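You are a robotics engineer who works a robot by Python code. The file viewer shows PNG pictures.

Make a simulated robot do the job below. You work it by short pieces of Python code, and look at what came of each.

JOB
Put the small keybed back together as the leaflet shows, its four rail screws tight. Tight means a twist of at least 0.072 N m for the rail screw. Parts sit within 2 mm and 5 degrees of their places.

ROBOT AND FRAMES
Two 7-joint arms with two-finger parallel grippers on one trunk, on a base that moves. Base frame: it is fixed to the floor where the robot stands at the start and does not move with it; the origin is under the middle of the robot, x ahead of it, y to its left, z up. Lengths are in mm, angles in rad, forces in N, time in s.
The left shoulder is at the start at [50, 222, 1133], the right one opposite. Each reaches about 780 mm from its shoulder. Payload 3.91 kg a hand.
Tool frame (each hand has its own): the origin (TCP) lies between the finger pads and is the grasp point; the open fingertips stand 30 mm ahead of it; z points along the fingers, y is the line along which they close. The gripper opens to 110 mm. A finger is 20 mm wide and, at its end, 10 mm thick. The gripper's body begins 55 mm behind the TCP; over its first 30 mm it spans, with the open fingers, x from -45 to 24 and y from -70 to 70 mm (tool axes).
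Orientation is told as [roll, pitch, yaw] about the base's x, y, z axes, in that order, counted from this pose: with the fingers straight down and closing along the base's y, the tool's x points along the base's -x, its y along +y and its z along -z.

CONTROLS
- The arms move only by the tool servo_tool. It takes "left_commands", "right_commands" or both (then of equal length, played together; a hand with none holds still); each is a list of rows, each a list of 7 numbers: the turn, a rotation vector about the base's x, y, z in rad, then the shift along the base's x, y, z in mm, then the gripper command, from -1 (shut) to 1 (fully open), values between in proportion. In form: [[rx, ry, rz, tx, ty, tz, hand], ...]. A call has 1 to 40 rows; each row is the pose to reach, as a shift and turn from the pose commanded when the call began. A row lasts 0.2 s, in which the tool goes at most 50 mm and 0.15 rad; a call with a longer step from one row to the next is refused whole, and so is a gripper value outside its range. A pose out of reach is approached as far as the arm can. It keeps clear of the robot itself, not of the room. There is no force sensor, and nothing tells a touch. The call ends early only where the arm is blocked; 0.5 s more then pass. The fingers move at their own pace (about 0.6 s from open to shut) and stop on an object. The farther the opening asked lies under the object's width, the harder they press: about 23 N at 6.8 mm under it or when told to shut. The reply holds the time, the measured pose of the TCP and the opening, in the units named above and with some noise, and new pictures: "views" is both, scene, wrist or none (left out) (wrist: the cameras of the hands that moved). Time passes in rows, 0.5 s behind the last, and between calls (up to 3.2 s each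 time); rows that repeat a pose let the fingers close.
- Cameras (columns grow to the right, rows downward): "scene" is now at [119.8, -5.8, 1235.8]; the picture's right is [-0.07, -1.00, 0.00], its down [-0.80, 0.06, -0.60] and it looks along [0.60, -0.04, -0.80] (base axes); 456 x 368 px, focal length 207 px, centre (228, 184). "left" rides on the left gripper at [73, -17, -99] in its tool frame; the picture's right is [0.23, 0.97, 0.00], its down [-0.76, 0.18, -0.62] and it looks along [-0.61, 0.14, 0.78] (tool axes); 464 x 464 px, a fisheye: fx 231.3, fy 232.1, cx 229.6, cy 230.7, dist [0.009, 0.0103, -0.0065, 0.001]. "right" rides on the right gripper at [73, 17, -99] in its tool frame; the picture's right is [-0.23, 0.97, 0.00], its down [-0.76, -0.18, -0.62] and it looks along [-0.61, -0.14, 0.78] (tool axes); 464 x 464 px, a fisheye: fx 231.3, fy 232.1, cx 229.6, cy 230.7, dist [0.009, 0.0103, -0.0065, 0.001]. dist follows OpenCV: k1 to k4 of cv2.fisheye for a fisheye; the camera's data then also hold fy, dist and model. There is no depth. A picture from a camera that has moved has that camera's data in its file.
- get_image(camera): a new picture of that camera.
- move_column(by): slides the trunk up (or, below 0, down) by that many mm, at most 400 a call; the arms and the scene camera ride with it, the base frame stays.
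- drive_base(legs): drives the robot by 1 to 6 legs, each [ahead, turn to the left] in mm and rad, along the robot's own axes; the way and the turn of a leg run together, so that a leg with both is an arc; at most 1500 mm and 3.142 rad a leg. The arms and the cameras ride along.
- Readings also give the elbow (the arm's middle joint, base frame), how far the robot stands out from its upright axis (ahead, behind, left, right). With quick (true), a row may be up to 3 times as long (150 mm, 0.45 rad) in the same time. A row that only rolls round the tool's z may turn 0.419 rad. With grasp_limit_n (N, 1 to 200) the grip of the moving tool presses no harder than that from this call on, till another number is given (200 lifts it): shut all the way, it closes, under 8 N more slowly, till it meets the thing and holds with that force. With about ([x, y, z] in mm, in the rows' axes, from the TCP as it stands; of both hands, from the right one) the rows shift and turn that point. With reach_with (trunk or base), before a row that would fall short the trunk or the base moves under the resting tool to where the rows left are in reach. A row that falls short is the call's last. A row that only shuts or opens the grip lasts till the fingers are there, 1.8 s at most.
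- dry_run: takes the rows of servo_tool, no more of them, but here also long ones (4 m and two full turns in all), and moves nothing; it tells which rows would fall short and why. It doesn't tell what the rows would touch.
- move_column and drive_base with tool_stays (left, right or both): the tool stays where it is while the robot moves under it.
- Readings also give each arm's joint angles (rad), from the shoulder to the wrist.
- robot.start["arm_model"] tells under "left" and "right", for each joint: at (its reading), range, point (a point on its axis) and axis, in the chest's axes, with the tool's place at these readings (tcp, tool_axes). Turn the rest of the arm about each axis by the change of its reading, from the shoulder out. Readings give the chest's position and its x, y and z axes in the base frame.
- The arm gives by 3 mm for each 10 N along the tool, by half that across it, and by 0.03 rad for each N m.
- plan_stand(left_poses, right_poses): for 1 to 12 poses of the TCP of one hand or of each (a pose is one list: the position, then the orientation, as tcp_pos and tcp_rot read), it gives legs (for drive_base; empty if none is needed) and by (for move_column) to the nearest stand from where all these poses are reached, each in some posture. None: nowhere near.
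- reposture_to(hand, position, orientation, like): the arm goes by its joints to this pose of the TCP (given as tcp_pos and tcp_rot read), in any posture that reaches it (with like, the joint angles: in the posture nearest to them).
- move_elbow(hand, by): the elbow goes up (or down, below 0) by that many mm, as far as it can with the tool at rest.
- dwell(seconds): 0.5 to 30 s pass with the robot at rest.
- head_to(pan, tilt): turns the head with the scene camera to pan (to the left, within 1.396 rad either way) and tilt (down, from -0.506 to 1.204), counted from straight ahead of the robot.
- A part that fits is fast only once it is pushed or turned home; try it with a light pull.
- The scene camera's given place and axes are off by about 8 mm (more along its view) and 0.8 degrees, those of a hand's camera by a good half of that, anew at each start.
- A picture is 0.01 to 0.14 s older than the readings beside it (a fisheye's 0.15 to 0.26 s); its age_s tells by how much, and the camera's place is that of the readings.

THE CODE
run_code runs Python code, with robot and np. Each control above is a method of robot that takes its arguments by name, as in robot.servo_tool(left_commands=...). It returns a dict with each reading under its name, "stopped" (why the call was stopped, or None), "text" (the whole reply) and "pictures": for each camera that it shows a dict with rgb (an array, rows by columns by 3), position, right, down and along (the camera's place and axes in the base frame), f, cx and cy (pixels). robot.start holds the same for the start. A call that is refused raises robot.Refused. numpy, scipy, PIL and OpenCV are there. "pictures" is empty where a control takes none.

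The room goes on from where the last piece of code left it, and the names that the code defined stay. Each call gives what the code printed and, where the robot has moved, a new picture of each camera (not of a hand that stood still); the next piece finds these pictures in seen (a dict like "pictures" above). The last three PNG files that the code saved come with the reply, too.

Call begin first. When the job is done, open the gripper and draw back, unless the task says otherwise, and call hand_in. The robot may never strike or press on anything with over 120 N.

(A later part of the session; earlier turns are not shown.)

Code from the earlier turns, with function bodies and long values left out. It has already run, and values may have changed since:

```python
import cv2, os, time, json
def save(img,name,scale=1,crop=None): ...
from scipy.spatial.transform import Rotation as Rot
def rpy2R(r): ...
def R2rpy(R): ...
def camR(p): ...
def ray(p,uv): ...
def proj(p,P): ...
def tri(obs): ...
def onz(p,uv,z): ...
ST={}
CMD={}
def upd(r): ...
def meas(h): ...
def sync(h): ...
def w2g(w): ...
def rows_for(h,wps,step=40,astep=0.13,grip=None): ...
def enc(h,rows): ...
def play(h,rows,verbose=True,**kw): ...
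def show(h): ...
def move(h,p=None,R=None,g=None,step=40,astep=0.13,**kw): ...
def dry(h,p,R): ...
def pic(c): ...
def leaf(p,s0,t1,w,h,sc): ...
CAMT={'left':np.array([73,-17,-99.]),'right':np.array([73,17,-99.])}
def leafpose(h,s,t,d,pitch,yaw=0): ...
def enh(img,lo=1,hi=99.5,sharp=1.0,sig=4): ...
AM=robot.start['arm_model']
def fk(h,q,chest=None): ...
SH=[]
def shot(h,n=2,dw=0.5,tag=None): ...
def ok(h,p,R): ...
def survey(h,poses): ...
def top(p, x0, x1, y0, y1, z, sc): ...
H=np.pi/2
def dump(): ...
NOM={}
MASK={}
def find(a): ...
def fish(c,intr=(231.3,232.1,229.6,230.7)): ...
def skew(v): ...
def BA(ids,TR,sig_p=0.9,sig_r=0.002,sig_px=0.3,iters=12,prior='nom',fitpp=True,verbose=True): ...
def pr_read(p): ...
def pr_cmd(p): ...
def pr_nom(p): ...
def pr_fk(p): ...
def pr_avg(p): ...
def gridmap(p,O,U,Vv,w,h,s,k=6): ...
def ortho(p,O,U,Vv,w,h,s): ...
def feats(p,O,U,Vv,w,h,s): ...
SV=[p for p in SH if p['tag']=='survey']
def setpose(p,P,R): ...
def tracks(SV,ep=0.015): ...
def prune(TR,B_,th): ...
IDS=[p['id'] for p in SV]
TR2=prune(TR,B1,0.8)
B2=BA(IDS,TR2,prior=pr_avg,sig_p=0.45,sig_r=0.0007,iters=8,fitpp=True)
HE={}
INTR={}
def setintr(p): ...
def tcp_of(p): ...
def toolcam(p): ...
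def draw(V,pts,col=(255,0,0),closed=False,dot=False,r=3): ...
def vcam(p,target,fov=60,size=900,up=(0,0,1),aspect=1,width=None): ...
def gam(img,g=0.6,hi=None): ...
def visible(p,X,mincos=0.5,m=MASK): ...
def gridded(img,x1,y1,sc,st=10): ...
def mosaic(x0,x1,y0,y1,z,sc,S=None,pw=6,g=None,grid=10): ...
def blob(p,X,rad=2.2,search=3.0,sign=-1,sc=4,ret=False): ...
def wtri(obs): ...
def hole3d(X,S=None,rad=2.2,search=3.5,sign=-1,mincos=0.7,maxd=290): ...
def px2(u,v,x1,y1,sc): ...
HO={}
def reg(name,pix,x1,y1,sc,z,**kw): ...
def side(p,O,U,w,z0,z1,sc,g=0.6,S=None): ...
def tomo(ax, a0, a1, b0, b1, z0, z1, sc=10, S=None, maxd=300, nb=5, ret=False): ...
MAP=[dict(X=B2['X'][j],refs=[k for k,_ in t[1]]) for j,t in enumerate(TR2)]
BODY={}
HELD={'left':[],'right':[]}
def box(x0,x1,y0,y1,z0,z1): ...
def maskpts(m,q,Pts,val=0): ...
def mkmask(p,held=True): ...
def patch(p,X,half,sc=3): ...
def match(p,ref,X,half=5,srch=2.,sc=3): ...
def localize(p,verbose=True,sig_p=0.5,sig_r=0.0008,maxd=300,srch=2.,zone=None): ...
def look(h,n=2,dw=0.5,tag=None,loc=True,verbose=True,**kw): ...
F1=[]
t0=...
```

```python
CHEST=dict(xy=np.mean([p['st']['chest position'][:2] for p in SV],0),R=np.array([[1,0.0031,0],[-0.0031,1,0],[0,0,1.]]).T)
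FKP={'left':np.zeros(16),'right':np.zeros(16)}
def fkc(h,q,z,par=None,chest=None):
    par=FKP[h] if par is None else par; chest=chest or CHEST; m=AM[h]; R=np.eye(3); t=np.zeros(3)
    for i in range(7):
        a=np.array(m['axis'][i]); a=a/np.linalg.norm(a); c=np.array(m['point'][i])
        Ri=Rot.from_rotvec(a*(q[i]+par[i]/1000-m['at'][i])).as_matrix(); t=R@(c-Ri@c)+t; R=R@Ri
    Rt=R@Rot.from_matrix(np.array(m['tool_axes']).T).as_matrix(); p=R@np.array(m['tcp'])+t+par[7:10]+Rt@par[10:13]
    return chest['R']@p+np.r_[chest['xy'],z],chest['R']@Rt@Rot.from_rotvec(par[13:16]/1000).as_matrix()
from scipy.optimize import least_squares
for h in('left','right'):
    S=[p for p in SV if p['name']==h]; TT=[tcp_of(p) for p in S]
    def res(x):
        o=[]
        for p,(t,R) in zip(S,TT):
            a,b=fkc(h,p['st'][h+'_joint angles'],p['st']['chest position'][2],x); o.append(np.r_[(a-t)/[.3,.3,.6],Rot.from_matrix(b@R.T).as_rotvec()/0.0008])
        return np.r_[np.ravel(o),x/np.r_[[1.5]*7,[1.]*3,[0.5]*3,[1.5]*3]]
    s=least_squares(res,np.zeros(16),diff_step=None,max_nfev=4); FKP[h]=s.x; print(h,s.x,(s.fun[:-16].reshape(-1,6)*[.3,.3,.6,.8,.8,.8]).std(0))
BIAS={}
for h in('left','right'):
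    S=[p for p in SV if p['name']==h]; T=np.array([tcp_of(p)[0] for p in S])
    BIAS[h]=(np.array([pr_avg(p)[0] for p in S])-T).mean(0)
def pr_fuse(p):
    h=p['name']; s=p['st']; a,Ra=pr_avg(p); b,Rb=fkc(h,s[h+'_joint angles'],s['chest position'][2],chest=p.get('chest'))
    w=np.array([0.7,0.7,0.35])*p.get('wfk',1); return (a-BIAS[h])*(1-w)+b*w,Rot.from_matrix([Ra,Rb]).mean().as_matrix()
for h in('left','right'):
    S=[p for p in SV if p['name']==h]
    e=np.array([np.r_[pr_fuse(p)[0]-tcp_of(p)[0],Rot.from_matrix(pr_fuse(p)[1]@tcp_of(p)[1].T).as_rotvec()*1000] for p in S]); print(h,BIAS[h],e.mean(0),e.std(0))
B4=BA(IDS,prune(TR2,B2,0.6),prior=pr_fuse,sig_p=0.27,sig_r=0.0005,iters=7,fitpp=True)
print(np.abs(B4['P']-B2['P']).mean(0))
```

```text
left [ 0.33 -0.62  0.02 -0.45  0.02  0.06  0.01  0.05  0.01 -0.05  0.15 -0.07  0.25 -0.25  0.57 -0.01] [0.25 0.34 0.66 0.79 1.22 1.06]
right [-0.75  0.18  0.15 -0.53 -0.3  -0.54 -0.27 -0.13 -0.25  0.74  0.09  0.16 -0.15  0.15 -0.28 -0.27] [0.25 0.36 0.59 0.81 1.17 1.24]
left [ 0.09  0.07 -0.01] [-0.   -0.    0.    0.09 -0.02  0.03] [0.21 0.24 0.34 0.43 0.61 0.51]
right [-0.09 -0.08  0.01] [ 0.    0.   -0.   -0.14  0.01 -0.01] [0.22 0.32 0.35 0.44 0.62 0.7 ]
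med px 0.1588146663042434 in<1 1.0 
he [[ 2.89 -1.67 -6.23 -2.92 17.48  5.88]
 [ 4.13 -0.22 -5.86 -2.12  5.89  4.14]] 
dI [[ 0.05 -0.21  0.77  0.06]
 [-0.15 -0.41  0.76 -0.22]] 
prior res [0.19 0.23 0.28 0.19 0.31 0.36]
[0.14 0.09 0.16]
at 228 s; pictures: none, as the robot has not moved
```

```python
for k,h in enumerate(('left','right')):
    HE[h]=(CAMT[h]+NOM[h][1]@B4['he'][k,:3],NOM[h][1]@Rot.from_rotvec(B4['he'][k,3:]).as_matrix()); INTR[h]=np.array([231.3,232.1,229.6,230.7])+B4['dI'][k]
for i,k in enumerate(IDS): setpose(SH[k],B4['P'][i],B4['R'][i]); setintr(SH[k])
TR3=prune(TR2,B2,0.6); MAP=[dict(X=B4['X'][j],refs=[k for k,_ in t[1]]) for j,t in enumerate(TR3)]
def pr_fuse(p):
    h=p['name']; s=p['st']; a,Ra=pr_avg(p); b,Rb=fkc(h,s[h+'_joint angles'],s['chest position'][2],chest=p.get('chest'))
    k=p.get('wfk',1); w=np.array([0.7,0.7,0.35])*k; return (a-BIAS[h])*(1-w)+b*w,Rot.from_matrix([Ra,Rb]).mean(weights=[1-0.3*k,0.3*k+1e-9]).as_matrix()
def reprior(p):
    h=p['name']; setintr(p); t,R=pr_fuse(p); p['prior']=(t+R@HE[h][0],R@HE[h][1]); setpose(p,*p['prior'])
def look(h,n=2,dw=0.5,tag=None,loc=False,verbose=True,**kw):
    p=shot(h,n,dw,tag); p['chest']=dict(CHEST); p['wfk']=CHEST.get('w',1); reprior(p); p['mask']=mkmask(p)
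    if loc: localize(p,verbose,sig_p=0.27,sig_r=0.0006,**kw)
    return p
for p in F1: reprior(p)
for k in HO:
    if k!='w3a': HO[k]=np.array([hole3d(X)[0] for X in HO[k]])
SCR=np.array([hole3d([621.3,y,852])[0] for y in(145.9,49.8,-34.3,-130.4)]); print(SCR, HO['pcb'],HO['r12'],HO['r13'])
def rect(x0,x1,y0,y1,z): return [[x0,y0,z],[x1,y0,z],[x1,y1,z],[x0,y1,z]]
def views(target,width,S,size=480,fn=None,cols=3,g=0.7,aspect=1,up=(0,0,1)):
    ims=[]
    for p in S:
        d=np.array(target)-p['position']; V=vcam(p,target,size=size,width=width,aspect=aspect,up=up if abs(d[2])/np.linalg.norm(d)<0.97 else (1,0,0))
        V['rgb']=np.ascontiguousarray(gam(V['rgb'],g)) if g else V['rgb']
        if fn: fn(V)
        cv2.putText(V['rgb'],'%d %s'%(p['id'],np.round(-d).astype(int).tolist()),(4,14),0,0.45,(255,0,255),1,cv2.LINE_AA); ims.append(V['rgb'])
    while len(ims)%cols: ims.append(ims[0]*0)
    return np.vstack([np.hstack(ims[i:i+cols]) for i in range(0,len(ims),cols)])
def best(target,n=6,S=None,mincos=0.4,maxd=260):
    S=[p for p in (S or [q for q in SH if 'prior' in q or q['tag']=='survey']) if visible(p,np.array(target,float),mincos) and np.linalg.norm(p['position']-target)<maxd]
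    S.sort(key=lambda p:np.linalg.norm(p['position']-target)); out=S[:1]
    u=lambda p:(p['position']-target)/np.linalg.norm(p['position']-target)
    while len(out)<min(n,len(S)):
        out.append(max([p for p in S if all(p is not q for q in out)],key=lambda p:min(np.linalg.norm(u(p)-u(q)) for q in out)*(150/np.linalg.norm(p['position']-target))**1.5))
    return out
def f(V):
    draw(V,rect(461.1,478.5,-168,-100,838.5),closed=True); draw(V,rect(463.3,476.3,-165.8,-100,838.5),(0,255,0),closed=True); draw(V,rect(443.7,453.2,-169,-100,848.6),(0,0,255),closed=True)
save(views([466,-160,838],55,best([466,-160,838]),fn=f),'a.png')
def f(V):
    draw(V,rect(461.8,479.2,184,100,838.5),closed=True); draw(V,rect(464,477,181.8,100,838.5),(0,255,0),closed=True); draw(V,rect(444.4,453.9,185,100,848.6),(0,0,255),closed=True)
save(views([466,176,838],55,best([466,176,838]),fn=f),'b.png')
```

```text
[[ 621.53  145.82  851.98]
 [ 621.26   49.74  852.1 ]
 [ 621.06  -34.26  852.08]
 [ 621.03 -130.37  851.83]] [[ 746.59 -297.53  833.59]
 [ 641.58 -297.66  833.46]
 [ 581.62 -297.67  833.45]
 [ 476.68 -297.79  833.42]] [[ 567.97 -418.31  834.3 ]
 [ 462.77 -418.32  835.27]] [[ 567.96 -471.74  834.45]
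 [ 462.86 -471.79  835.25]]
at 228 s; pictures: a.png, b.png
```

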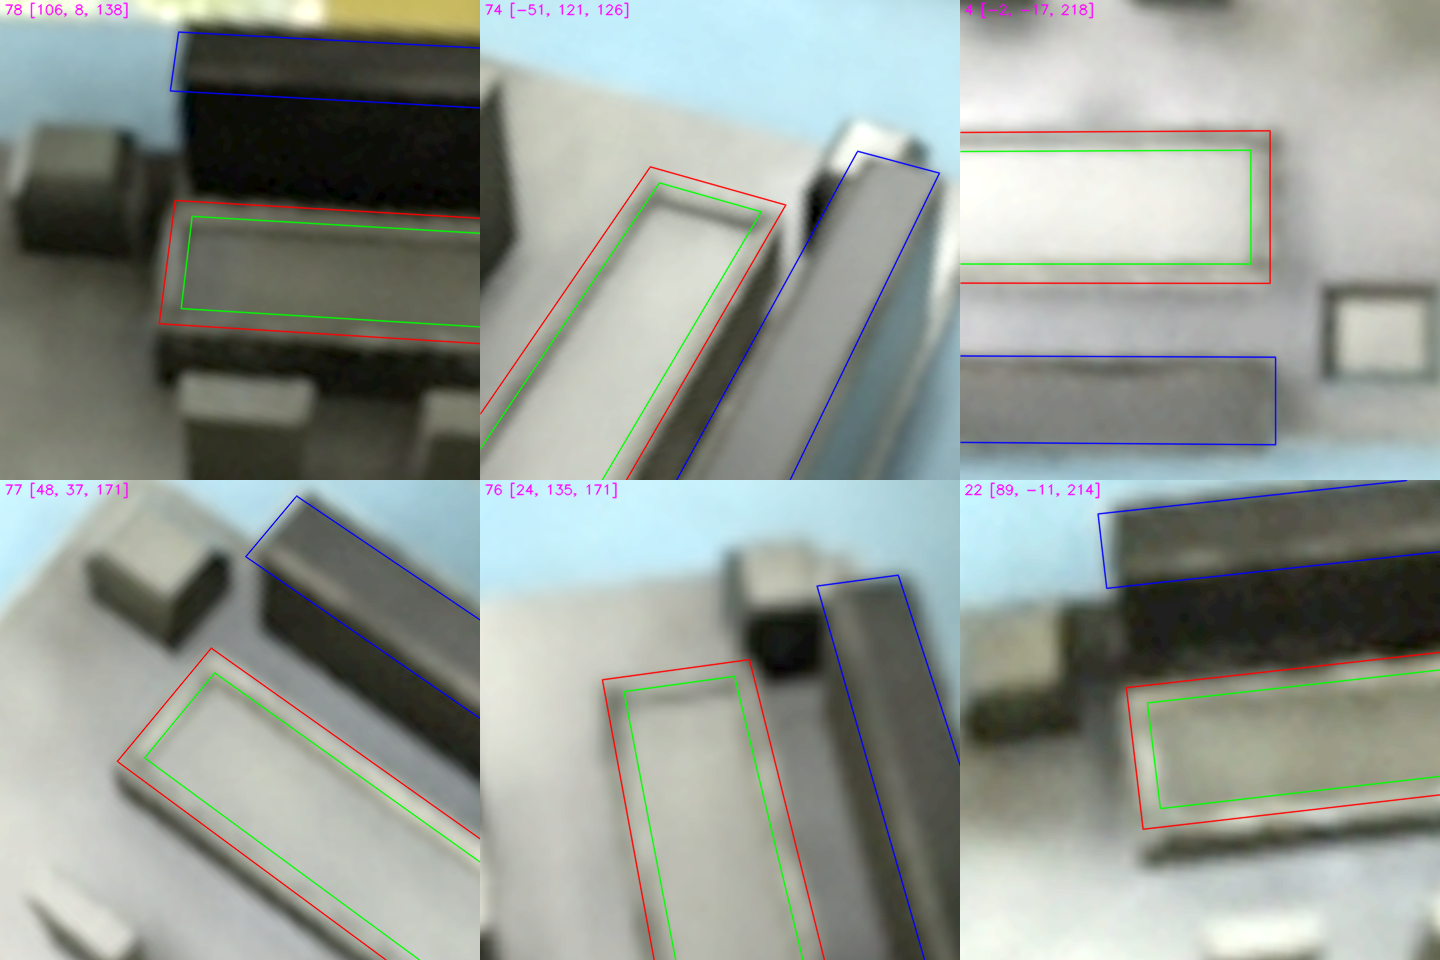

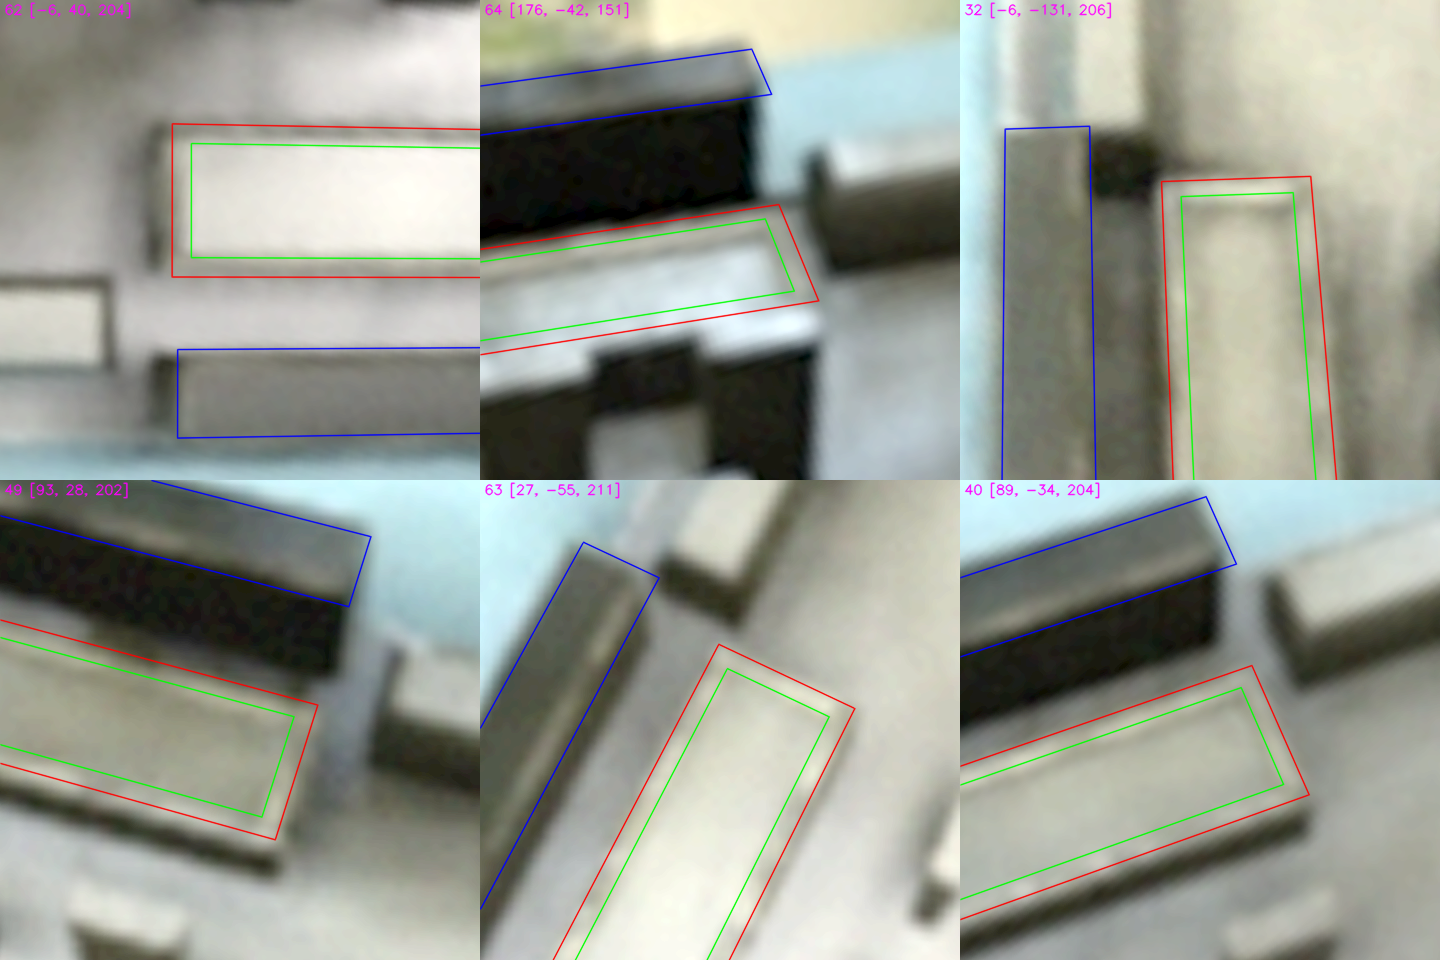

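```python
F2=[]
for pos,rp in [([520,-300,910],[0,0,-H]),([540,-400,910],[0,0,-H]),([660,-330,910],[0,0,-H]),([740,-400,920],[0,0,-H]),([560,-345,900],[0,-0.5,0]),([650,-345,905],[0,0,0])]:
    o,t=ok('right',pos,rp)
    if not o: print(t); continue
    move('right',pos,rp,verbose=False); p=look('right',n=3,tag='close',loc=True); F2.append(p)
move('right',[645,-366,940],[0,0,0])
save(tomo('y',-320,-400,520,600,815,850,16,S=SV+F2),'a.png')
def f(V):
    draw(V,rect(450,795.7,-371.7,-359.7,835.7),(0,255,0),closed=True)
save(np.vstack([views([455,-366,835],36,best([455,-366,835],4),fn=f,size=360,cols=4),views([790,-366,835],36,best([790,-366,835],4,maxd=300),fn=f,size=360,cols=4),views([622,-366,835],45,best([622,-366,835],4),fn=f,size=360,cols=4)]),'b.png')
```

```text
loc id 79 n 125 inl 81 med 0.4 d [ 0.23  0.03 -0.17] [0.15 0.19 0.03]
  loc id 80 n 155 inl 105 med 0.33 d [ 0.11  0.48 -0.14] [ 0.48  0.05 -0.04]
  loc id 81 n 91 inl 65 med 0.32 d [ 0.1   0.23 -0.15] [0.28 0.07 0.15]
right hand would fall short: row 1 (row 1: the arm is stretched; short by 20.0 mm and 0.0 rad; no clear posture reaches the last pose from here; it does with the base 100.0 mm ahead and 0.0 to the left; it does with the tool turned by [0.0, -0.524, 0.0] rad about the base axes; with reach_with the robot looks for a place from which the rows are in reach)
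  loc id 82 n 70 inl 44 med 0.41 d [-0.13  0.15 -0.2 ] [ 0.24  0.15 -0.  ]
  loc id 83 n 127 inl 72 med 0.47 d [0.08 0.28 0.2 ] [-0.11  0.17  0.22]
right t 238.9 pos [ 644.5 -367.2  941. ] rpy [-0.002, -0.003, -0.001] w 109.9 err [-0.5 -1.2  1. ] [-0.002, -0.003, -0.001]
18 views [-38.  35.] [((-372.8), (835.1), 76), ((-371.3), (838.3), 100), ((-367.4), (827.6), 71), ((-363.6), (820.9), 72), ((-360.9), (836.4), 74), ((-359.9), (839.8), 81), ((-359.1), (834.4), 60), ((-351.4), (848.1), 57), ((-350.5), (835.3), 64), ((-350.2), (837.4), 59), ((-350.1), (839.8), 68), ((-347.8), (848.0), 65), ((-346.4), (849.7), 57), ((-345.6), (839.5), 63), ((-345.6), (841.3), 62), ((-337.9), (849.7), 71), ((-332.2), (843.5), 61), ((-331.7), (840.4), 60), ((-328.9), (837.6), 58), ((-327.4), (839.8), 58), ((-325.7), (849.5), 70), ((-322.0), (846.1), 60), ((-320.4), (844.2), 70), ((-320.4), (849.7), 67)]
at 239 s; pictures: scene, right, a.png, b.png
```

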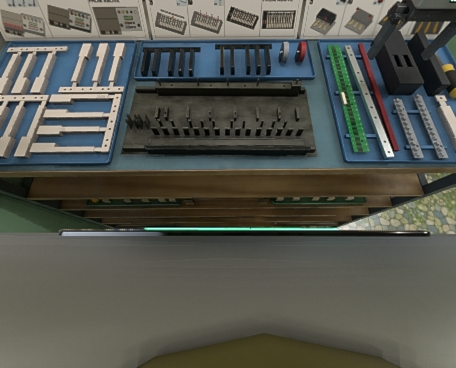

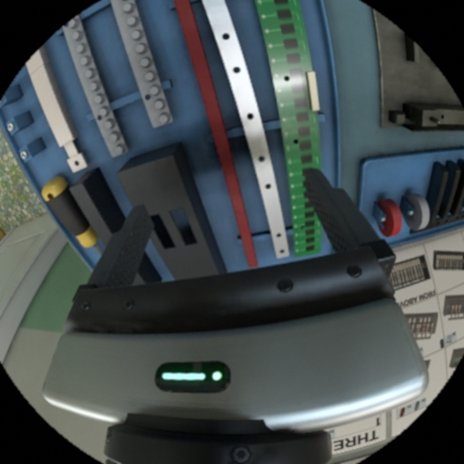

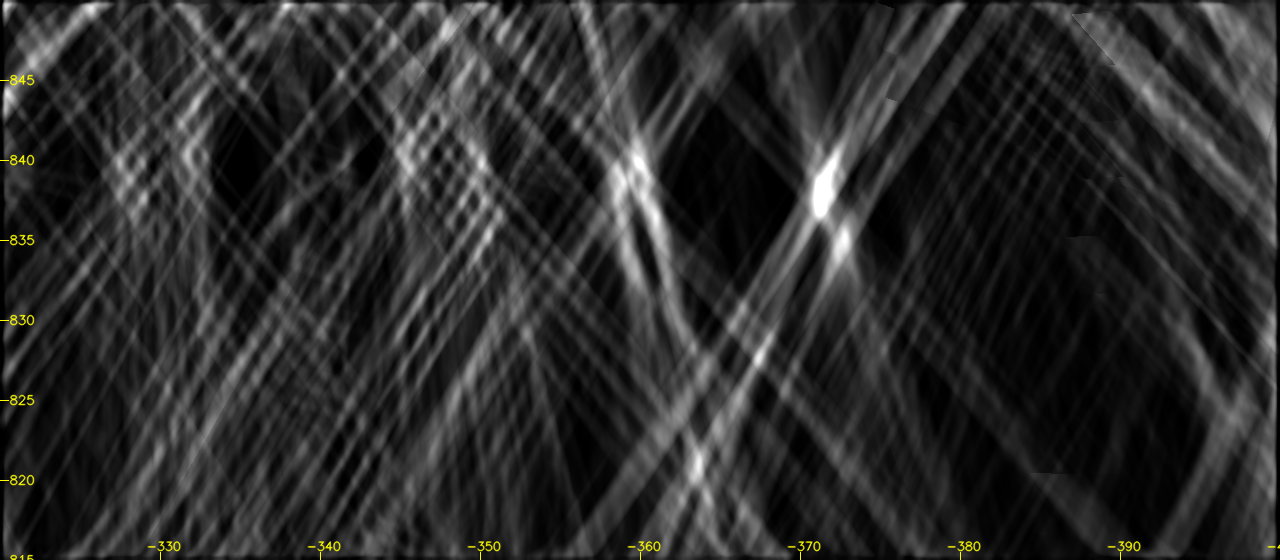

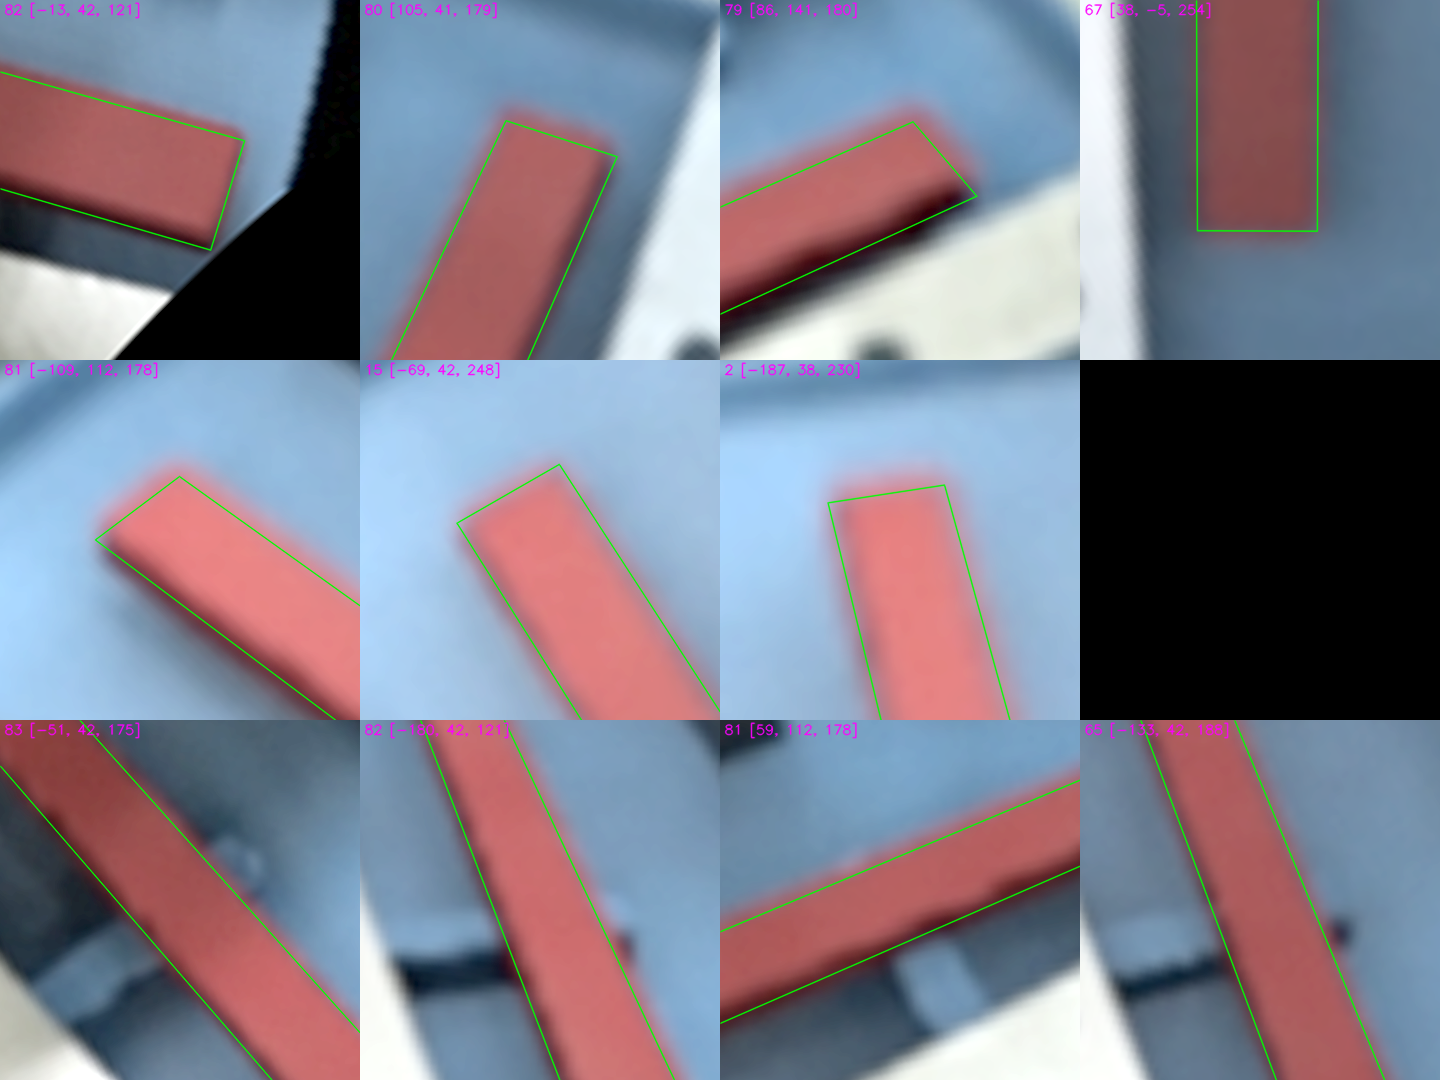

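```python
def asR(R): return rpy2R(R) if np.shape(R)==(3,) else np.array(R)
def rv(R): return Rot.from_matrix(R).as_rotvec()
OFF={'left':[np.zeros(3),np.zeros(3)],'right':[np.zeros(3),np.zeros(3)]}   # commanded minus true
def est(h,n=1,dw=0,**kw):
    p=look(h,n,dw,**kw); return tcp_of(p)+(p,)
def cmdof(h,pos,R): return np.array(pos,float)+OFF[h][0],Rot.from_rotvec(OFF[h][1]).as_matrix()@asR(R)
TGT={}
def go(h,pos=None,R=None,g=None,step=40,astep=0.13,hold=0,verbose=False,**kw):
    pos=TGT[h][0] if pos is None else np.array(pos,float); R=TGT[h][1] if R is None else asR(R)
    c,Cq=cmdof(h,pos,R); rows=rows_for(h,[(c,Cq,g)],step,astep); rows+=[rows[-1]]*hold
    r=play(h,rows,verbose,**kw); TGT[h]=(pos,R)
    if r['stopped']:
        OFF[h]=[np.zeros(3),np.zeros(3)]; TGT[h]=meas(h); raise RuntimeError('stopped: '+str(r['stopped']))
    return r
def err(h,**kw):
    t,R,p=est(h,**kw); return t-TGT[h][0],rv(R@TGT[h][1].T),p
def servo(h,pos=None,R=None,tol=0.3,rtol=0.0012,it=4,verbose=True,ztol=0.5,gain=0.9,axes=(1,1,1),step=40,**kw):
    if pos is not None or R is not None: go(h,pos,R,hold=1,step=step)
    for i in range(it+1):
        e,er,p=err(h,**kw); e=e*axes
        if verbose: print('  servo',i,e,er*1000)
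        if (np.abs(e[:2]).max()<tol and abs(e[2])<ztol and np.abs(er).max()<rtol) or i==it: break
        if np.abs(e).max()>8 or np.abs(er).max()>0.03: raise RuntimeError('large error %s %s'%(e,er))
        OFF[h][0]=OFF[h][0]-gain*e; OFF[h][1]=OFF[h][1]-gain*er; go(h,hold=1)
    return p
def grip(h,w,hold=3,**kw):
    r=play(h,[(CMD[h][0],CMD[h][1],w2g(w))]*hold,False,**kw); print('  grip',h,'asked',w,'reads',ST[h+'_width']); return r
for h in('left','right'): TGT[h]=(CMD[h][0].copy(),CMD[h][1].copy())
go('right',[623,-365.7,900],[0,0,0],g=w2g(18.5),hold=2); print(ST['right_width'])
p=servo('right',[623,-365.7,880],[0,0,0])
def f(V):
    draw(V,rect(450,795.7,-371.7,-359.7,837.8),(0,255,0),closed=True)
save(views([600,-366,838],150,[p],fn=f,size=1000,cols=1),'a.png')
```

```text
18.4
  servo 0 [-0.88 -0.44 -0.22] [-2.96 -2.49  0.46]
  servo 1 [-0.49 -0.43  0.54] [-3.27 -1.44  0.32]
  servo 2 [-0.3   0.59  0.69] [ 6.13 -1.78 -7.94]
  servo 3 [-0.22 -1.06 -0.39] [-3.59 -1.98  0.08]
  servo 4 [ 0.98  0.23 -0.21] [-3.61 -1.71  0.07]
at 243 s; pictures: scene, right, a.png
```

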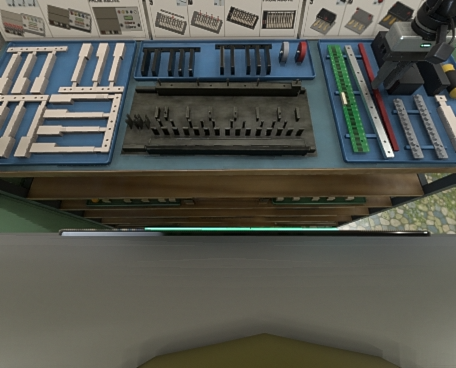

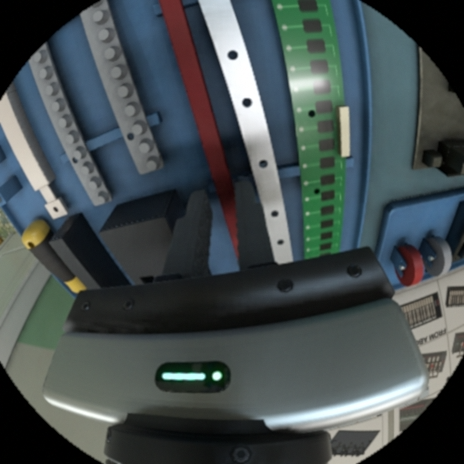

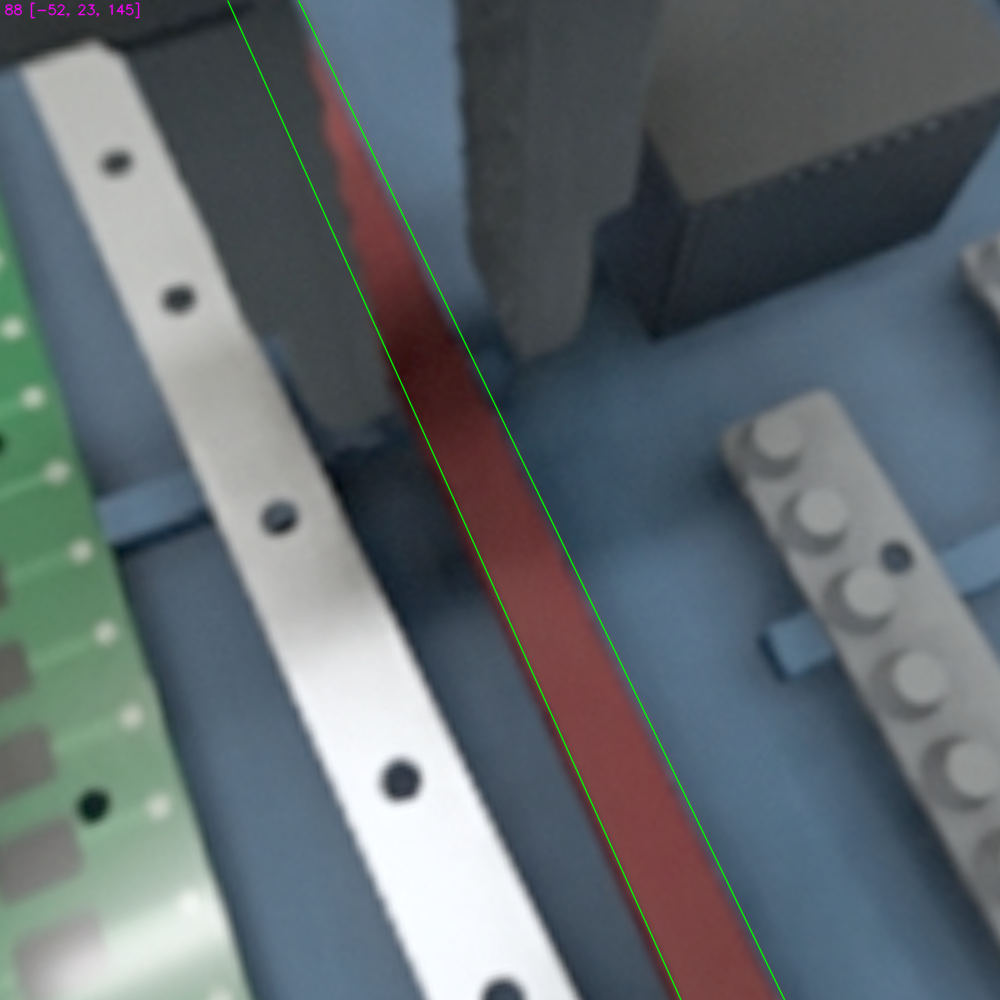

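```python
def relloc(p,ref,srch=3.):
    # pose of p from near-identical view ref
    P0_,R0_=p['prior']; setpose(p,P0_,R0_); obs=[]
    for m in MAP:
        X=m['X']; D=X-P0_; d=np.linalg.norm(D)
        if d>260 or -D[2]/d<0.55: continue
        r=match(p,ref,X,srch=srch)
        if r is not None and r[1]>0.9: obs.append((X,proj(p,r[0])))
    X=np.array([o[0] for o in obs]); uv0=np.array([o[1] for o in obs]); I=INTR[p['name']]
    s=least_squares(lambda x:(fish((X-P0_-x[:3])@(R0_@Rot.from_rotvec(x[3:]/1000).as_matrix()),I)-uv0).ravel(),np.zeros(6),loss='cauchy',f_scale=0.15)
    setpose(p,P0_+s.x[:3],R0_@Rot.from_rotvec(s.x[3:]/1000).as_matrix()); return len(obs),np.median(np.abs(s.fun))
go('right',[623,-365.7,895]); ref=look('right',dw=1.0,loc=True); t0_,R0r=tcp_of(ref); c0,C0=CMD['right']; q0=np.array(ST['right_joint angles'])
def trial(d,dr,dw=0.5):
    move('right',c0+d,Rot.from_rotvec(np.array(dr)/1000).as_matrix()@C0,verbose=False); p=look('right',n=1,dw=dw); tf,Rf=tcp_of(p); n=relloc(p,ref); t,R=tcp_of(p)
    print(d,dr,'vis',t-t0_,rv(R@R0r.T)*1000,'fuse-vis',tf-t,rv(Rf@R.T)*1000,'dq',np.round((np.array(ST['right_joint angles'])-q0)*1000).astype(int))
for d in([0,0,0],[.5,0,0],[1,0,0],[1.5,0,0],[2,0,0],[1.5,0,0],[1,0,0],[0,0,0],[0,.5,0],[0,1,0],[0,2,0],[0,1,0],[0,0,0]): trial(d,[0,0,0])
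for dr in([0,0,2],[0,0,4],[0,0,8],[0,0,4],[0,0,0],[3,0,0],[6,0,0],[9,0,0],[3,0,0],[0,0,0]): trial([0,0,0],dr)
```

```text
loc id 89 n 127 inl 86 med 0.37 d [-0.26  0.26  0.19] [0.2  0.14 0.1 ]
[0, 0, 0] [0, 0, 0] vis [0.03 0.05 0.  ] [-0.12 -0.03  0.03] fuse-vis [ 0.24 -0.32 -0.17] [-0.08 -0.15  0.  ] dq [0 0 0 0 0 0 0]
[0.5, 0, 0] [0, 0, 0] vis [0.02 0.   0.03] [-0.09 -0.03 -0.07] fuse-vis [ 0.26 -0.3  -0.2 ] [-0.12 -0.15  0.06] dq [0 0 0 0 0 0 0]
[1, 0, 0] [0, 0, 0] vis [1.01 0.03 0.05] [ 0.05 -0.46  0.06] fuse-vis [0.07 0.1  0.17] [ 0.06 -0.11  0.43] dq [ 0 -4  0 -5  2  0 -1]
[1.5, 0, 0] [0, 0, 0] vis [ 0.98 -0.01  0.02] [-0.09 -0.39 -0.07] fuse-vis [0.09 0.1  0.2 ] [ 0.2  -0.19  0.5 ] dq [ 0 -4  0 -5  2  0 -1]
[2, 0, 0] [0, 0, 0] vis [ 0.98 -0.03  0.05] [-0.01 -0.42 -0.08] fuse-vis [0.09 0.12 0.18] [ 0.12 -0.18  0.5 ] dq [ 0 -4  0 -5  2  0 -1]
[1.5, 0, 0] [0, 0, 0] vis [ 1.   -0.    0.04] [-0.05 -0.36 -0.04] fuse-vis [0.07 0.09 0.19] [ 0.15 -0.24  0.47] dq [ 0 -4  0 -5  2  0 -1]
[1, 0, 0] [0, 0, 0] vis [1.   0.01 0.04] [-0.09 -0.35 -0.04] fuse-vis [0.08 0.11 0.19] [ 0.21 -0.23  0.49] dq [ 0 -4  0 -5  2  0 -1]
[0, 0, 0] [0, 0, 0] vis [-0.06  0.89  0.03] [-0.2  -0.21 -0.36] fuse-vis [-0.14  0.42  0.13] [ 0.15 -0.23  0.92] dq [ 0 -2  0  4  0  0  4]
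[0, 0.5, 0] [0, 0, 0] vis [-0.01  1.02 -0.01] [-0.1  -0.04 -0.06] fuse-vis [-0.17  0.33  0.17] [ 0.05 -0.35  0.66] dq [ 0 -2  0  4  0  0  4]
[0, 1, 0] [0, 0, 0] vis [-0.03  0.98 -0.  ] [-0.16 -0.01 -0.12] fuse-vis [-0.15  0.33  0.16] [ 0.11 -0.38  0.68] dq [ 0 -2  0  4  0  0  4]
[0, 2, 0] [0, 0, 0] vis [-0.09  2.02 -1.02] [-0.18 -0.37  0.04] fuse-vis [-0.1   0.12  0.61] [0.6  0.52 0.35] dq [-2 -4  0  4 -2 -1  7]
[0, 1, 0] [0, 0, 0] vis [-0.04  1.04 -0.99] [-0.06 -0.34  0.04] fuse-vis [ 0.02 -0.09 -0.11] [-0.44  0.46 -0.35] dq [-2 -2  0  2 -2 -1  4]
[0, 0, 0] [0, 0, 0] vis [-0.08 -0.08  0.05] [-0.22 -0.53 -0.09] fuse-vis [-0.15  0.12  0.1 ] [-0.01 -0.07 -0.08] dq [0 0 0 2 0 0 2]
[0, 0, 0] [0, 0, 2] vis [-0.07 -0.03 -0.02] [-0.06 -0.2  -0.04] fuse-vis [-0.18  0.11  0.16] [-0.19 -0.36 -0.08] dq [0 0 0 2 0 0 2]
[0, 0, 0] [0, 0, 4] vis [-0.04 -0.22  0.02] [ 8.89 -0.53  8.96] fuse-vis [-0.37  0.44 -0.45] [0.03 1.18 0.8 ] dq [ -4   1   3  -1   7  -1 -15]
[0, 0, 0] [0, 0, 8] vis [-0.13  0.64 -0.07] [ 8.76 -0.2   8.68] fuse-vis [-0.32  0.13 -0.03] [0.31 0.26 0.72] dq [ -4   1   3   0   7  -1 -12]
[0, 0, 0] [0, 0, 4] vis [-0.07 -0.22 -0.05] [ 8.67 -0.33  8.69] fuse-vis [-0.02  0.63  0.05] [0.82 0.81 0.39] dq [ -4   1   5  -1   7  -1 -15]
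[0, 0, 0] [0, 0, 0] vis [-0.13 -0.36 -0.12] [ 8.73  0.2  -0.34] fuse-vis [-0.04  0.68  0.33] [ 0.72 -0.9   1.47] dq [-4  1  5 -1  7 -1 -7]
[0, 0, 0] [3, 0, 0] vis [-0.74  0.37 -0.16] [ 8.75 -0.04 -0.28] fuse-vis [-0.13  0.31  0.34] [ 0.46 -0.44  0.36] dq [-4  3  5  4  5 -1 -1]
[0, 0, 0] [6, 0, 0] vis [-0.74  0.48 -0.19] [ 8.74 -0.   -0.12] fuse-vis [-0.13  0.22  0.37] [ 0.48 -0.46  0.27] dq [-4  3  5  4  5 -1 -1]
[0, 0, 0] [9, 0, 0] vis [-0.73  0.43 -0.17] [ 8.75  0.09 -0.21] fuse-vis [-0.14  0.27  0.35] [ 0.44 -0.56  0.33] dq [-4  3  5  4  5 -1 -1]
[0, 0, 0] [3, 0, 0] vis [-0.74  0.4  -0.17] [ 8.75  0.1  -0.25] fuse-vis [-0.12  0.28  0.35] [ 0.46 -0.56  0.36] dq [-4  3  5  4  5 -1 -1]
[0, 0, 0] [0, 0, 0] vis [-0.74  0.43 -0.18] [ 8.67  0.01 -0.19] fuse-vis [-0.13  0.27  0.36] [ 0.53 -0.46  0.31] dq [-4  3  5  4  5 -1 -1]
at 265 s; pictures: scene, right
```

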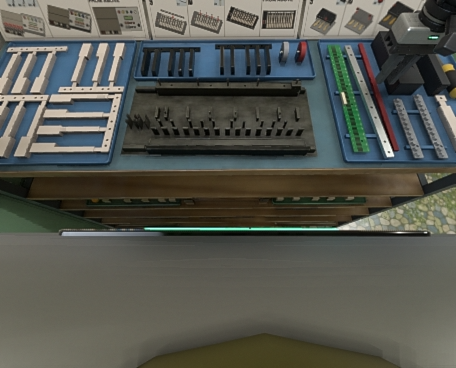

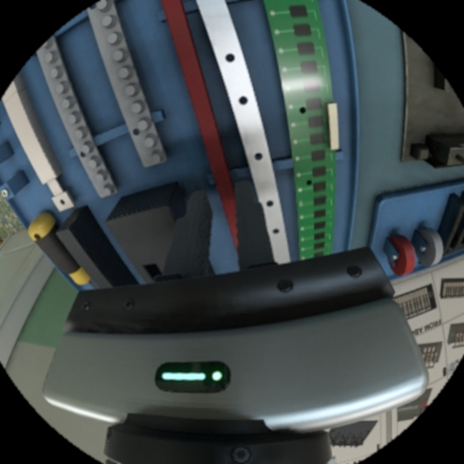

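```python
def trial(d,dr,dw=0.0,pr=True):
    move('right',c0+d,Rot.from_rotvec(np.array(dr)/1000).as_matrix()@C0,verbose=False); p=look('right',n=1,dw=dw); n=relloc(p,ref); t,R=tcp_of(p)
    if pr: print(np.array(d,float),np.array(dr,float),'vis',t-t0_,(rv(R@R0r.T)*1000).round(1))
    SH.pop()
for x in list(np.arange(0,2.6,0.25))+list(np.arange(2.25,-0.8,-0.25)): trial([x,0.5,0.4],[4,0,0])
print()
for a in list(np.arange(0,16,2))+list(np.arange(12,-8,-2)): trial([0.3,0.5,0.4],[4,0,a])
```

```text
[0.  0.5 0.4] [4. 0. 0.] vis [-0.75  0.42 -0.18] [ 8.7 -0.  -0.2]
[0.25 0.5  0.4 ] [4. 0. 0.] vis [-0.74  0.43 -0.17] [ 8.7 -0.  -0.1]
[0.5 0.5 0.4] [4. 0. 0.] vis [-0.75  0.42 -0.17] [ 8.7 -0.1 -0.2]
[0.75 0.5  0.4 ] [4. 0. 0.] vis [-0.76  0.4  -0.17] [ 8.8 -0.1 -0.2]
[1.  0.5 0.4] [4. 0. 0.] vis [0.23 0.42 0.83] [ 8.7 -0.4 -0. ]
[1.25 0.5  0.4 ] [4. 0. 0.] vis [0.27 0.43 0.89] [ 8.8 -0.6 -0.1]
[1.5 0.5 0.4] [4. 0. 0.] vis [0.26 0.44 0.86] [ 8.9 -0.5 -0. ]
[1.75 0.5  0.4 ] [4. 0. 0.] vis [ 1.26  1.54 -0.11] [ 8.8 -0.4  0.1]
[2.  0.5 0.4] [4. 0. 0.] vis [0.72 0.91 0.33] [ 8.7 -0.2 -0.1]
[2.25 0.5  0.4 ] [4. 0. 0.] vis [0.85 0.92 0.45] [ 8.8 -0.2 -0.2]
[2.5 0.5 0.4] [4. 0. 0.] vis [0.83 0.88 0.45] [ 8.7 -0.2 -0.2]
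[2.25 0.5  0.4 ] [4. 0. 0.] vis [1.91 0.83 0.59] [ 8.6 -0.9 -0.2]
[2.  0.5 0.4] [4. 0. 0.] vis [1.81 0.98 0.46] [ 8.5 -0.4  0.1]
[1.75 0.5  0.4 ] [4. 0. 0.] vis [0.94 1.08 0.39] [ 8.7 -0.2 -0.1]
[1.5 0.5 0.4] [4. 0. 0.] vis [1.15 0.97 0.42] [ 8.5 -0.4 -0.4]
[1.25 0.5  0.4 ] [4. 0. 0.] vis [1.18 1.06 0.41] [ 8.5 -0.5 -0.3]
[1.  0.5 0.4] [4. 0. 0.] vis [1.2  1.11 0.37] [ 8.5 -0.2 -0.2]
[0.75 0.5  0.4 ] [4. 0. 0.] vis [0.15 1.16 0.38] [ 8.5 -0.5 -0.2]
[0.5 0.5 0.4] [4. 0. 0.] vis [0.21 1.07 0.41] [ 8.5 -0.4 -0.2]
[0.25 0.5  0.4 ] [4. 0. 0.] vis [0.21 1.08 0.4 ] [ 8.5 -0.4 -0.2]
[0.  0.5 0.4] [4. 0. 0.] vis [-0.71  0.15  0.39] [ 8.6 -0.2 -0.5]
[-0.25  0.5   0.4 ] [4. 0. 0.] vis [-0.37  0.59  0.38] [ 8.6 -0.4  0.1]
[-0.5  0.5  0.4] [4. 0. 0.] vis [-0.36  0.54  0.37] [ 8.7 -0.3 -0.4]
[-0.75  0.5   0.4 ] [4. 0. 0.] vis [-0.34  0.64  0.34] [ 8.7 -0.3 -0.3]

[0.3 0.5 0.4] [4. 0. 0.] vis [-0.34  0.68  0.35] [ 8.6 -0.4 -0.1]
[0.3 0.5 0.4] [4. 0. 2.] vis [-0.33  0.65  0.37] [ 8.8 -0.3 -0.1]
[0.3 0.5 0.4] [4. 0. 4.] vis [-0.34  1.64  0.38] [ 8.6 -0.4 -0.5]
[0.3 0.5 0.4] [4. 0. 6.] vis [-0.29  1.72  0.43] [ 8.5 -0.2  8.8]
[0.3 0.5 0.4] [4. 0. 8.] vis [-0.32  1.72  0.4 ] [ 8.4 -0.3  8.5]
[0.3 0.5 0.4] [ 4.  0. 10.] vis [-0.32  1.69  0.37] [ 8.5 -0.1  8.3]
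[0.3 0.5 0.4] [ 4.  0. 12.] vis [-0.31  1.65  0.39] [ 8.6 -0.1  8.2]
[0.3 0.5 0.4] [ 4.  0. 14.] vis [-0.31  1.64  0.39] [ 8.6 -0.1  8.3]
[0.3 0.5 0.4] [ 4.  0. 12.] vis [-0.49  0.51  0.54] [ 8.6 -0.5 16.4]
[0.3 0.5 0.4] [ 4.  0. 10.] vis [-0.66  0.9   0.5 ] [ 8.9  0.2 17.1]
[0.3 0.5 0.4] [4. 0. 8.] vis [-0.69  0.77  0.46] [ 8.8  0.3 12.7]
[0.3 0.5 0.4] [4. 0. 6.] vis [0.23 0.76 0.52] [ 8.8 -0.3  8.3]
[0.3 0.5 0.4] [4. 0. 4.] vis [0.22 1.8  0.51] [ 8.7 -0.3  8.4]
[0.3 0.5 0.4] [4. 0. 2.] vis [0.24 1.83 0.55] [ 8.6 -0.4  8.4]
[0.3 0.5 0.4] [4. 0. 0.] vis [0.53 0.63 0.6 ] [8.4 7.9 0.1]
[0.3 0.5 0.4] [ 4.  0. -2.] vis [0.29 1.64 0.59] [8.5 5.3 2.5]
[0.3 0.5 0.4] [ 4.  0. -4.] vis [0.27 0.63 0.61] [8.5 4.9 2.5]
[0.3 0.5 0.4] [ 4.  0. -6.] vis [0.22 0.61 0.6 ] [8.5 4.7 2.4]
at 281 s; pictures: scene
```

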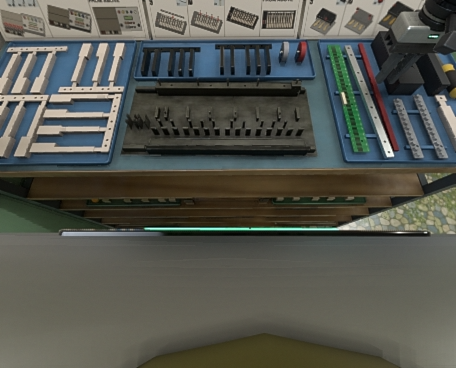

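```python
def trial(d,dr,step=40,hold=0,pr=True):
    rows=rows_for('right',[(c0+d,Rot.from_rotvec(np.array(dr)/1000).as_matrix()@C0)],step); play('right',rows+[rows[-1]]*hold,False); p=look('right',n=1,dw=0); tf,Rf=tcp_of(p); n=relloc(p,ref); t,R=tcp_of(p)
    if pr: print(np.array(d,float),np.array(dr,float),step,hold,'vis-cmd',t-t0_-d,(rv(R@R0r.T)*1000-dr).round(1),'read-vis',np.array(ST['right_tcp_pos'])-t,ST['trunk travel left (down, up)'][0])
    SH.pop()
trial([0,0,0],[0,0,0])
for z,st in [(-1,1),(-2,1),(-3,1),(-8,1),(0,2),(-8,2),(0,10),(-8,10),(0,10),(-8,0.5),(0,10),(10,10),(0,2)]: trial([0,0,z],[0,0,0],st)
print()
for i in range(4): trial([0,0,0],[0,0,0],hold=10)
for x in (0.4,0.8,1.2,1.6): trial([x,0,0],[0,0,0],hold=15)
```

```text
[0. 0. 0.] [0. 0. 0.] 40 0 vis-cmd [0.23 0.62 0.62] [ 8.5  4.4 -6.9] read-vis [0.5  0.91 0.55] -393.0
[ 0.  0. -1.] [0. 0. 0.] 1 0 vis-cmd [0.32 0.43 1.46] [8.7 4.8 2.5] read-vis [ 0.11  0.1  -2.09] -393.0
[ 0.  0. -2.] [0. 0. 0.] 1 0 vis-cmd [ 0.22 -0.49  0.52] [8.4 5.1 1.8] read-vis [ 0.21  1.52 -0.84] -393.0
[ 0.  0. -3.] [0. 0. 0.] 1 0 vis-cmd [0.17 0.59 0.49] [8.6 4.9 2.1] read-vis [-0.74  0.54 -0.11] -393.0
[ 0.  0. -8.] [0. 0. 0.] 1 0 vis-cmd [0.75 0.44 0.85] [8.2 4.9 1.9] read-vis [-0.52  0.19 -1.98] -393.0
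[0. 0. 0.] [0. 0. 0.] 2 0 vis-cmd [ 0.29  0.42 -2.4 ] [8.7 4.6 1.9] read-vis [0.74 0.61 1.68] -393.0
[ 0.  0. -8.] [0. 0. 0.] 2 0 vis-cmd [-0.24  0.45  0.64] [8.4 5.1 1.7] read-vis [-0.03  1.48 -0.26] -393.0
[0. 0. 0.] [0. 0. 0.] 10 0 vis-cmd [-0.13  1.69 -1.66] [8.5 3.8 2.1] read-vis [-0.14  0.74  0.44] -393.0
[ 0.  0. -8.] [0. 0. 0.] 10 0 vis-cmd [-0.29  0.64 -0.68] [8.2 6.1 1.6] read-vis [0.32 1.69 0.16] -393.0
[0. 0. 0.] [0. 0. 0.] 10 0 vis-cmd [-1.1   1.18 -1.47] [8.7 4.2 2.1] read-vis [0.33 0.45 0.54] -393.0
[ 0.  0. -8.] [0. 0. 0.] 0.5 0 vis-cmd [0.41 0.14 0.42] [8.2 4.9 1.9] read-vis [-1.18  1.99 -0.64] -393.0
[0. 0. 0.] [0. 0. 0.] 10 0 vis-cmd [-0.69  0.17 -3.16] [8.5 4.2 2.6] read-vis [0.72 0.26 3.74] -393.0
[ 0.  0. 10.] [0. 0. 0.] 10 0 vis-cmd [-0.27  0.41 -6.55] [6.6 6.2 2.6] read-vis [-0.7  -0.98  6.32] -393.0
[0. 0. 0.] [0. 0. 0.] 2 0 vis-cmd [ 0.15  0.82 -0.4 ] [8.4 5.6 2.1] read-vis [ 0.28 -0.89 -1.12] -393.0

[0. 0. 0.] [0. 0. 0.] 40 10 vis-cmd [ 0.09  0.11 -0.83] [8.7 5.3 2. ] read-vis [ 0.14  0.12 -0.29] -399.0
[0. 0. 0.] [0. 0. 0.] 40 10 vis-cmd [ 0.09  0.1  -0.81] [8.6 5.2 1.9] read-vis [ 0.14  0.13 -0.31] -399.0
[0. 0. 0.] [0. 0. 0.] 40 10 vis-cmd [ 0.09  0.11 -0.82] [8.6 5.2 2. ] read-vis [ 0.14  0.12 -0.3 ] -399.0
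[0. 0. 0.] [0. 0. 0.] 40 10 vis-cmd [ 0.09  0.11 -0.82] [8.6 5.2 2. ] read-vis [ 0.13  0.22 -0.3 ] -399.0
[0.4 0.  0. ] [0. 0. 0.] 40 15 vis-cmd [-0.3   0.11 -0.82] [8.6 5.3 1.9] read-vis [ 0.13  0.22 -0.3 ] -399.0
[0.8 0.  0. ] [0. 0. 0.] 40 15 vis-cmd [ 0.3   0.11 -0.83] [8.7 5.2 2. ] read-vis [ 0.73  1.72 -0.69] -399.0
[1.2 0.  0. ] [0. 0. 0.] 40 15 vis-cmd [-0.1   0.11 -0.82] [8.7 5.2 2. ] read-vis [ 0.73  1.62 -0.7 ] -399.0
[1.6 0.  0. ] [0. 0. 0.] 40 15 vis-cmd [-0.5   0.1  -0.82] [8.7 5.2 2. ] read-vis [ 0.73  1.63 -0.7 ] -399.0
at 317 s; pictures: scene
```

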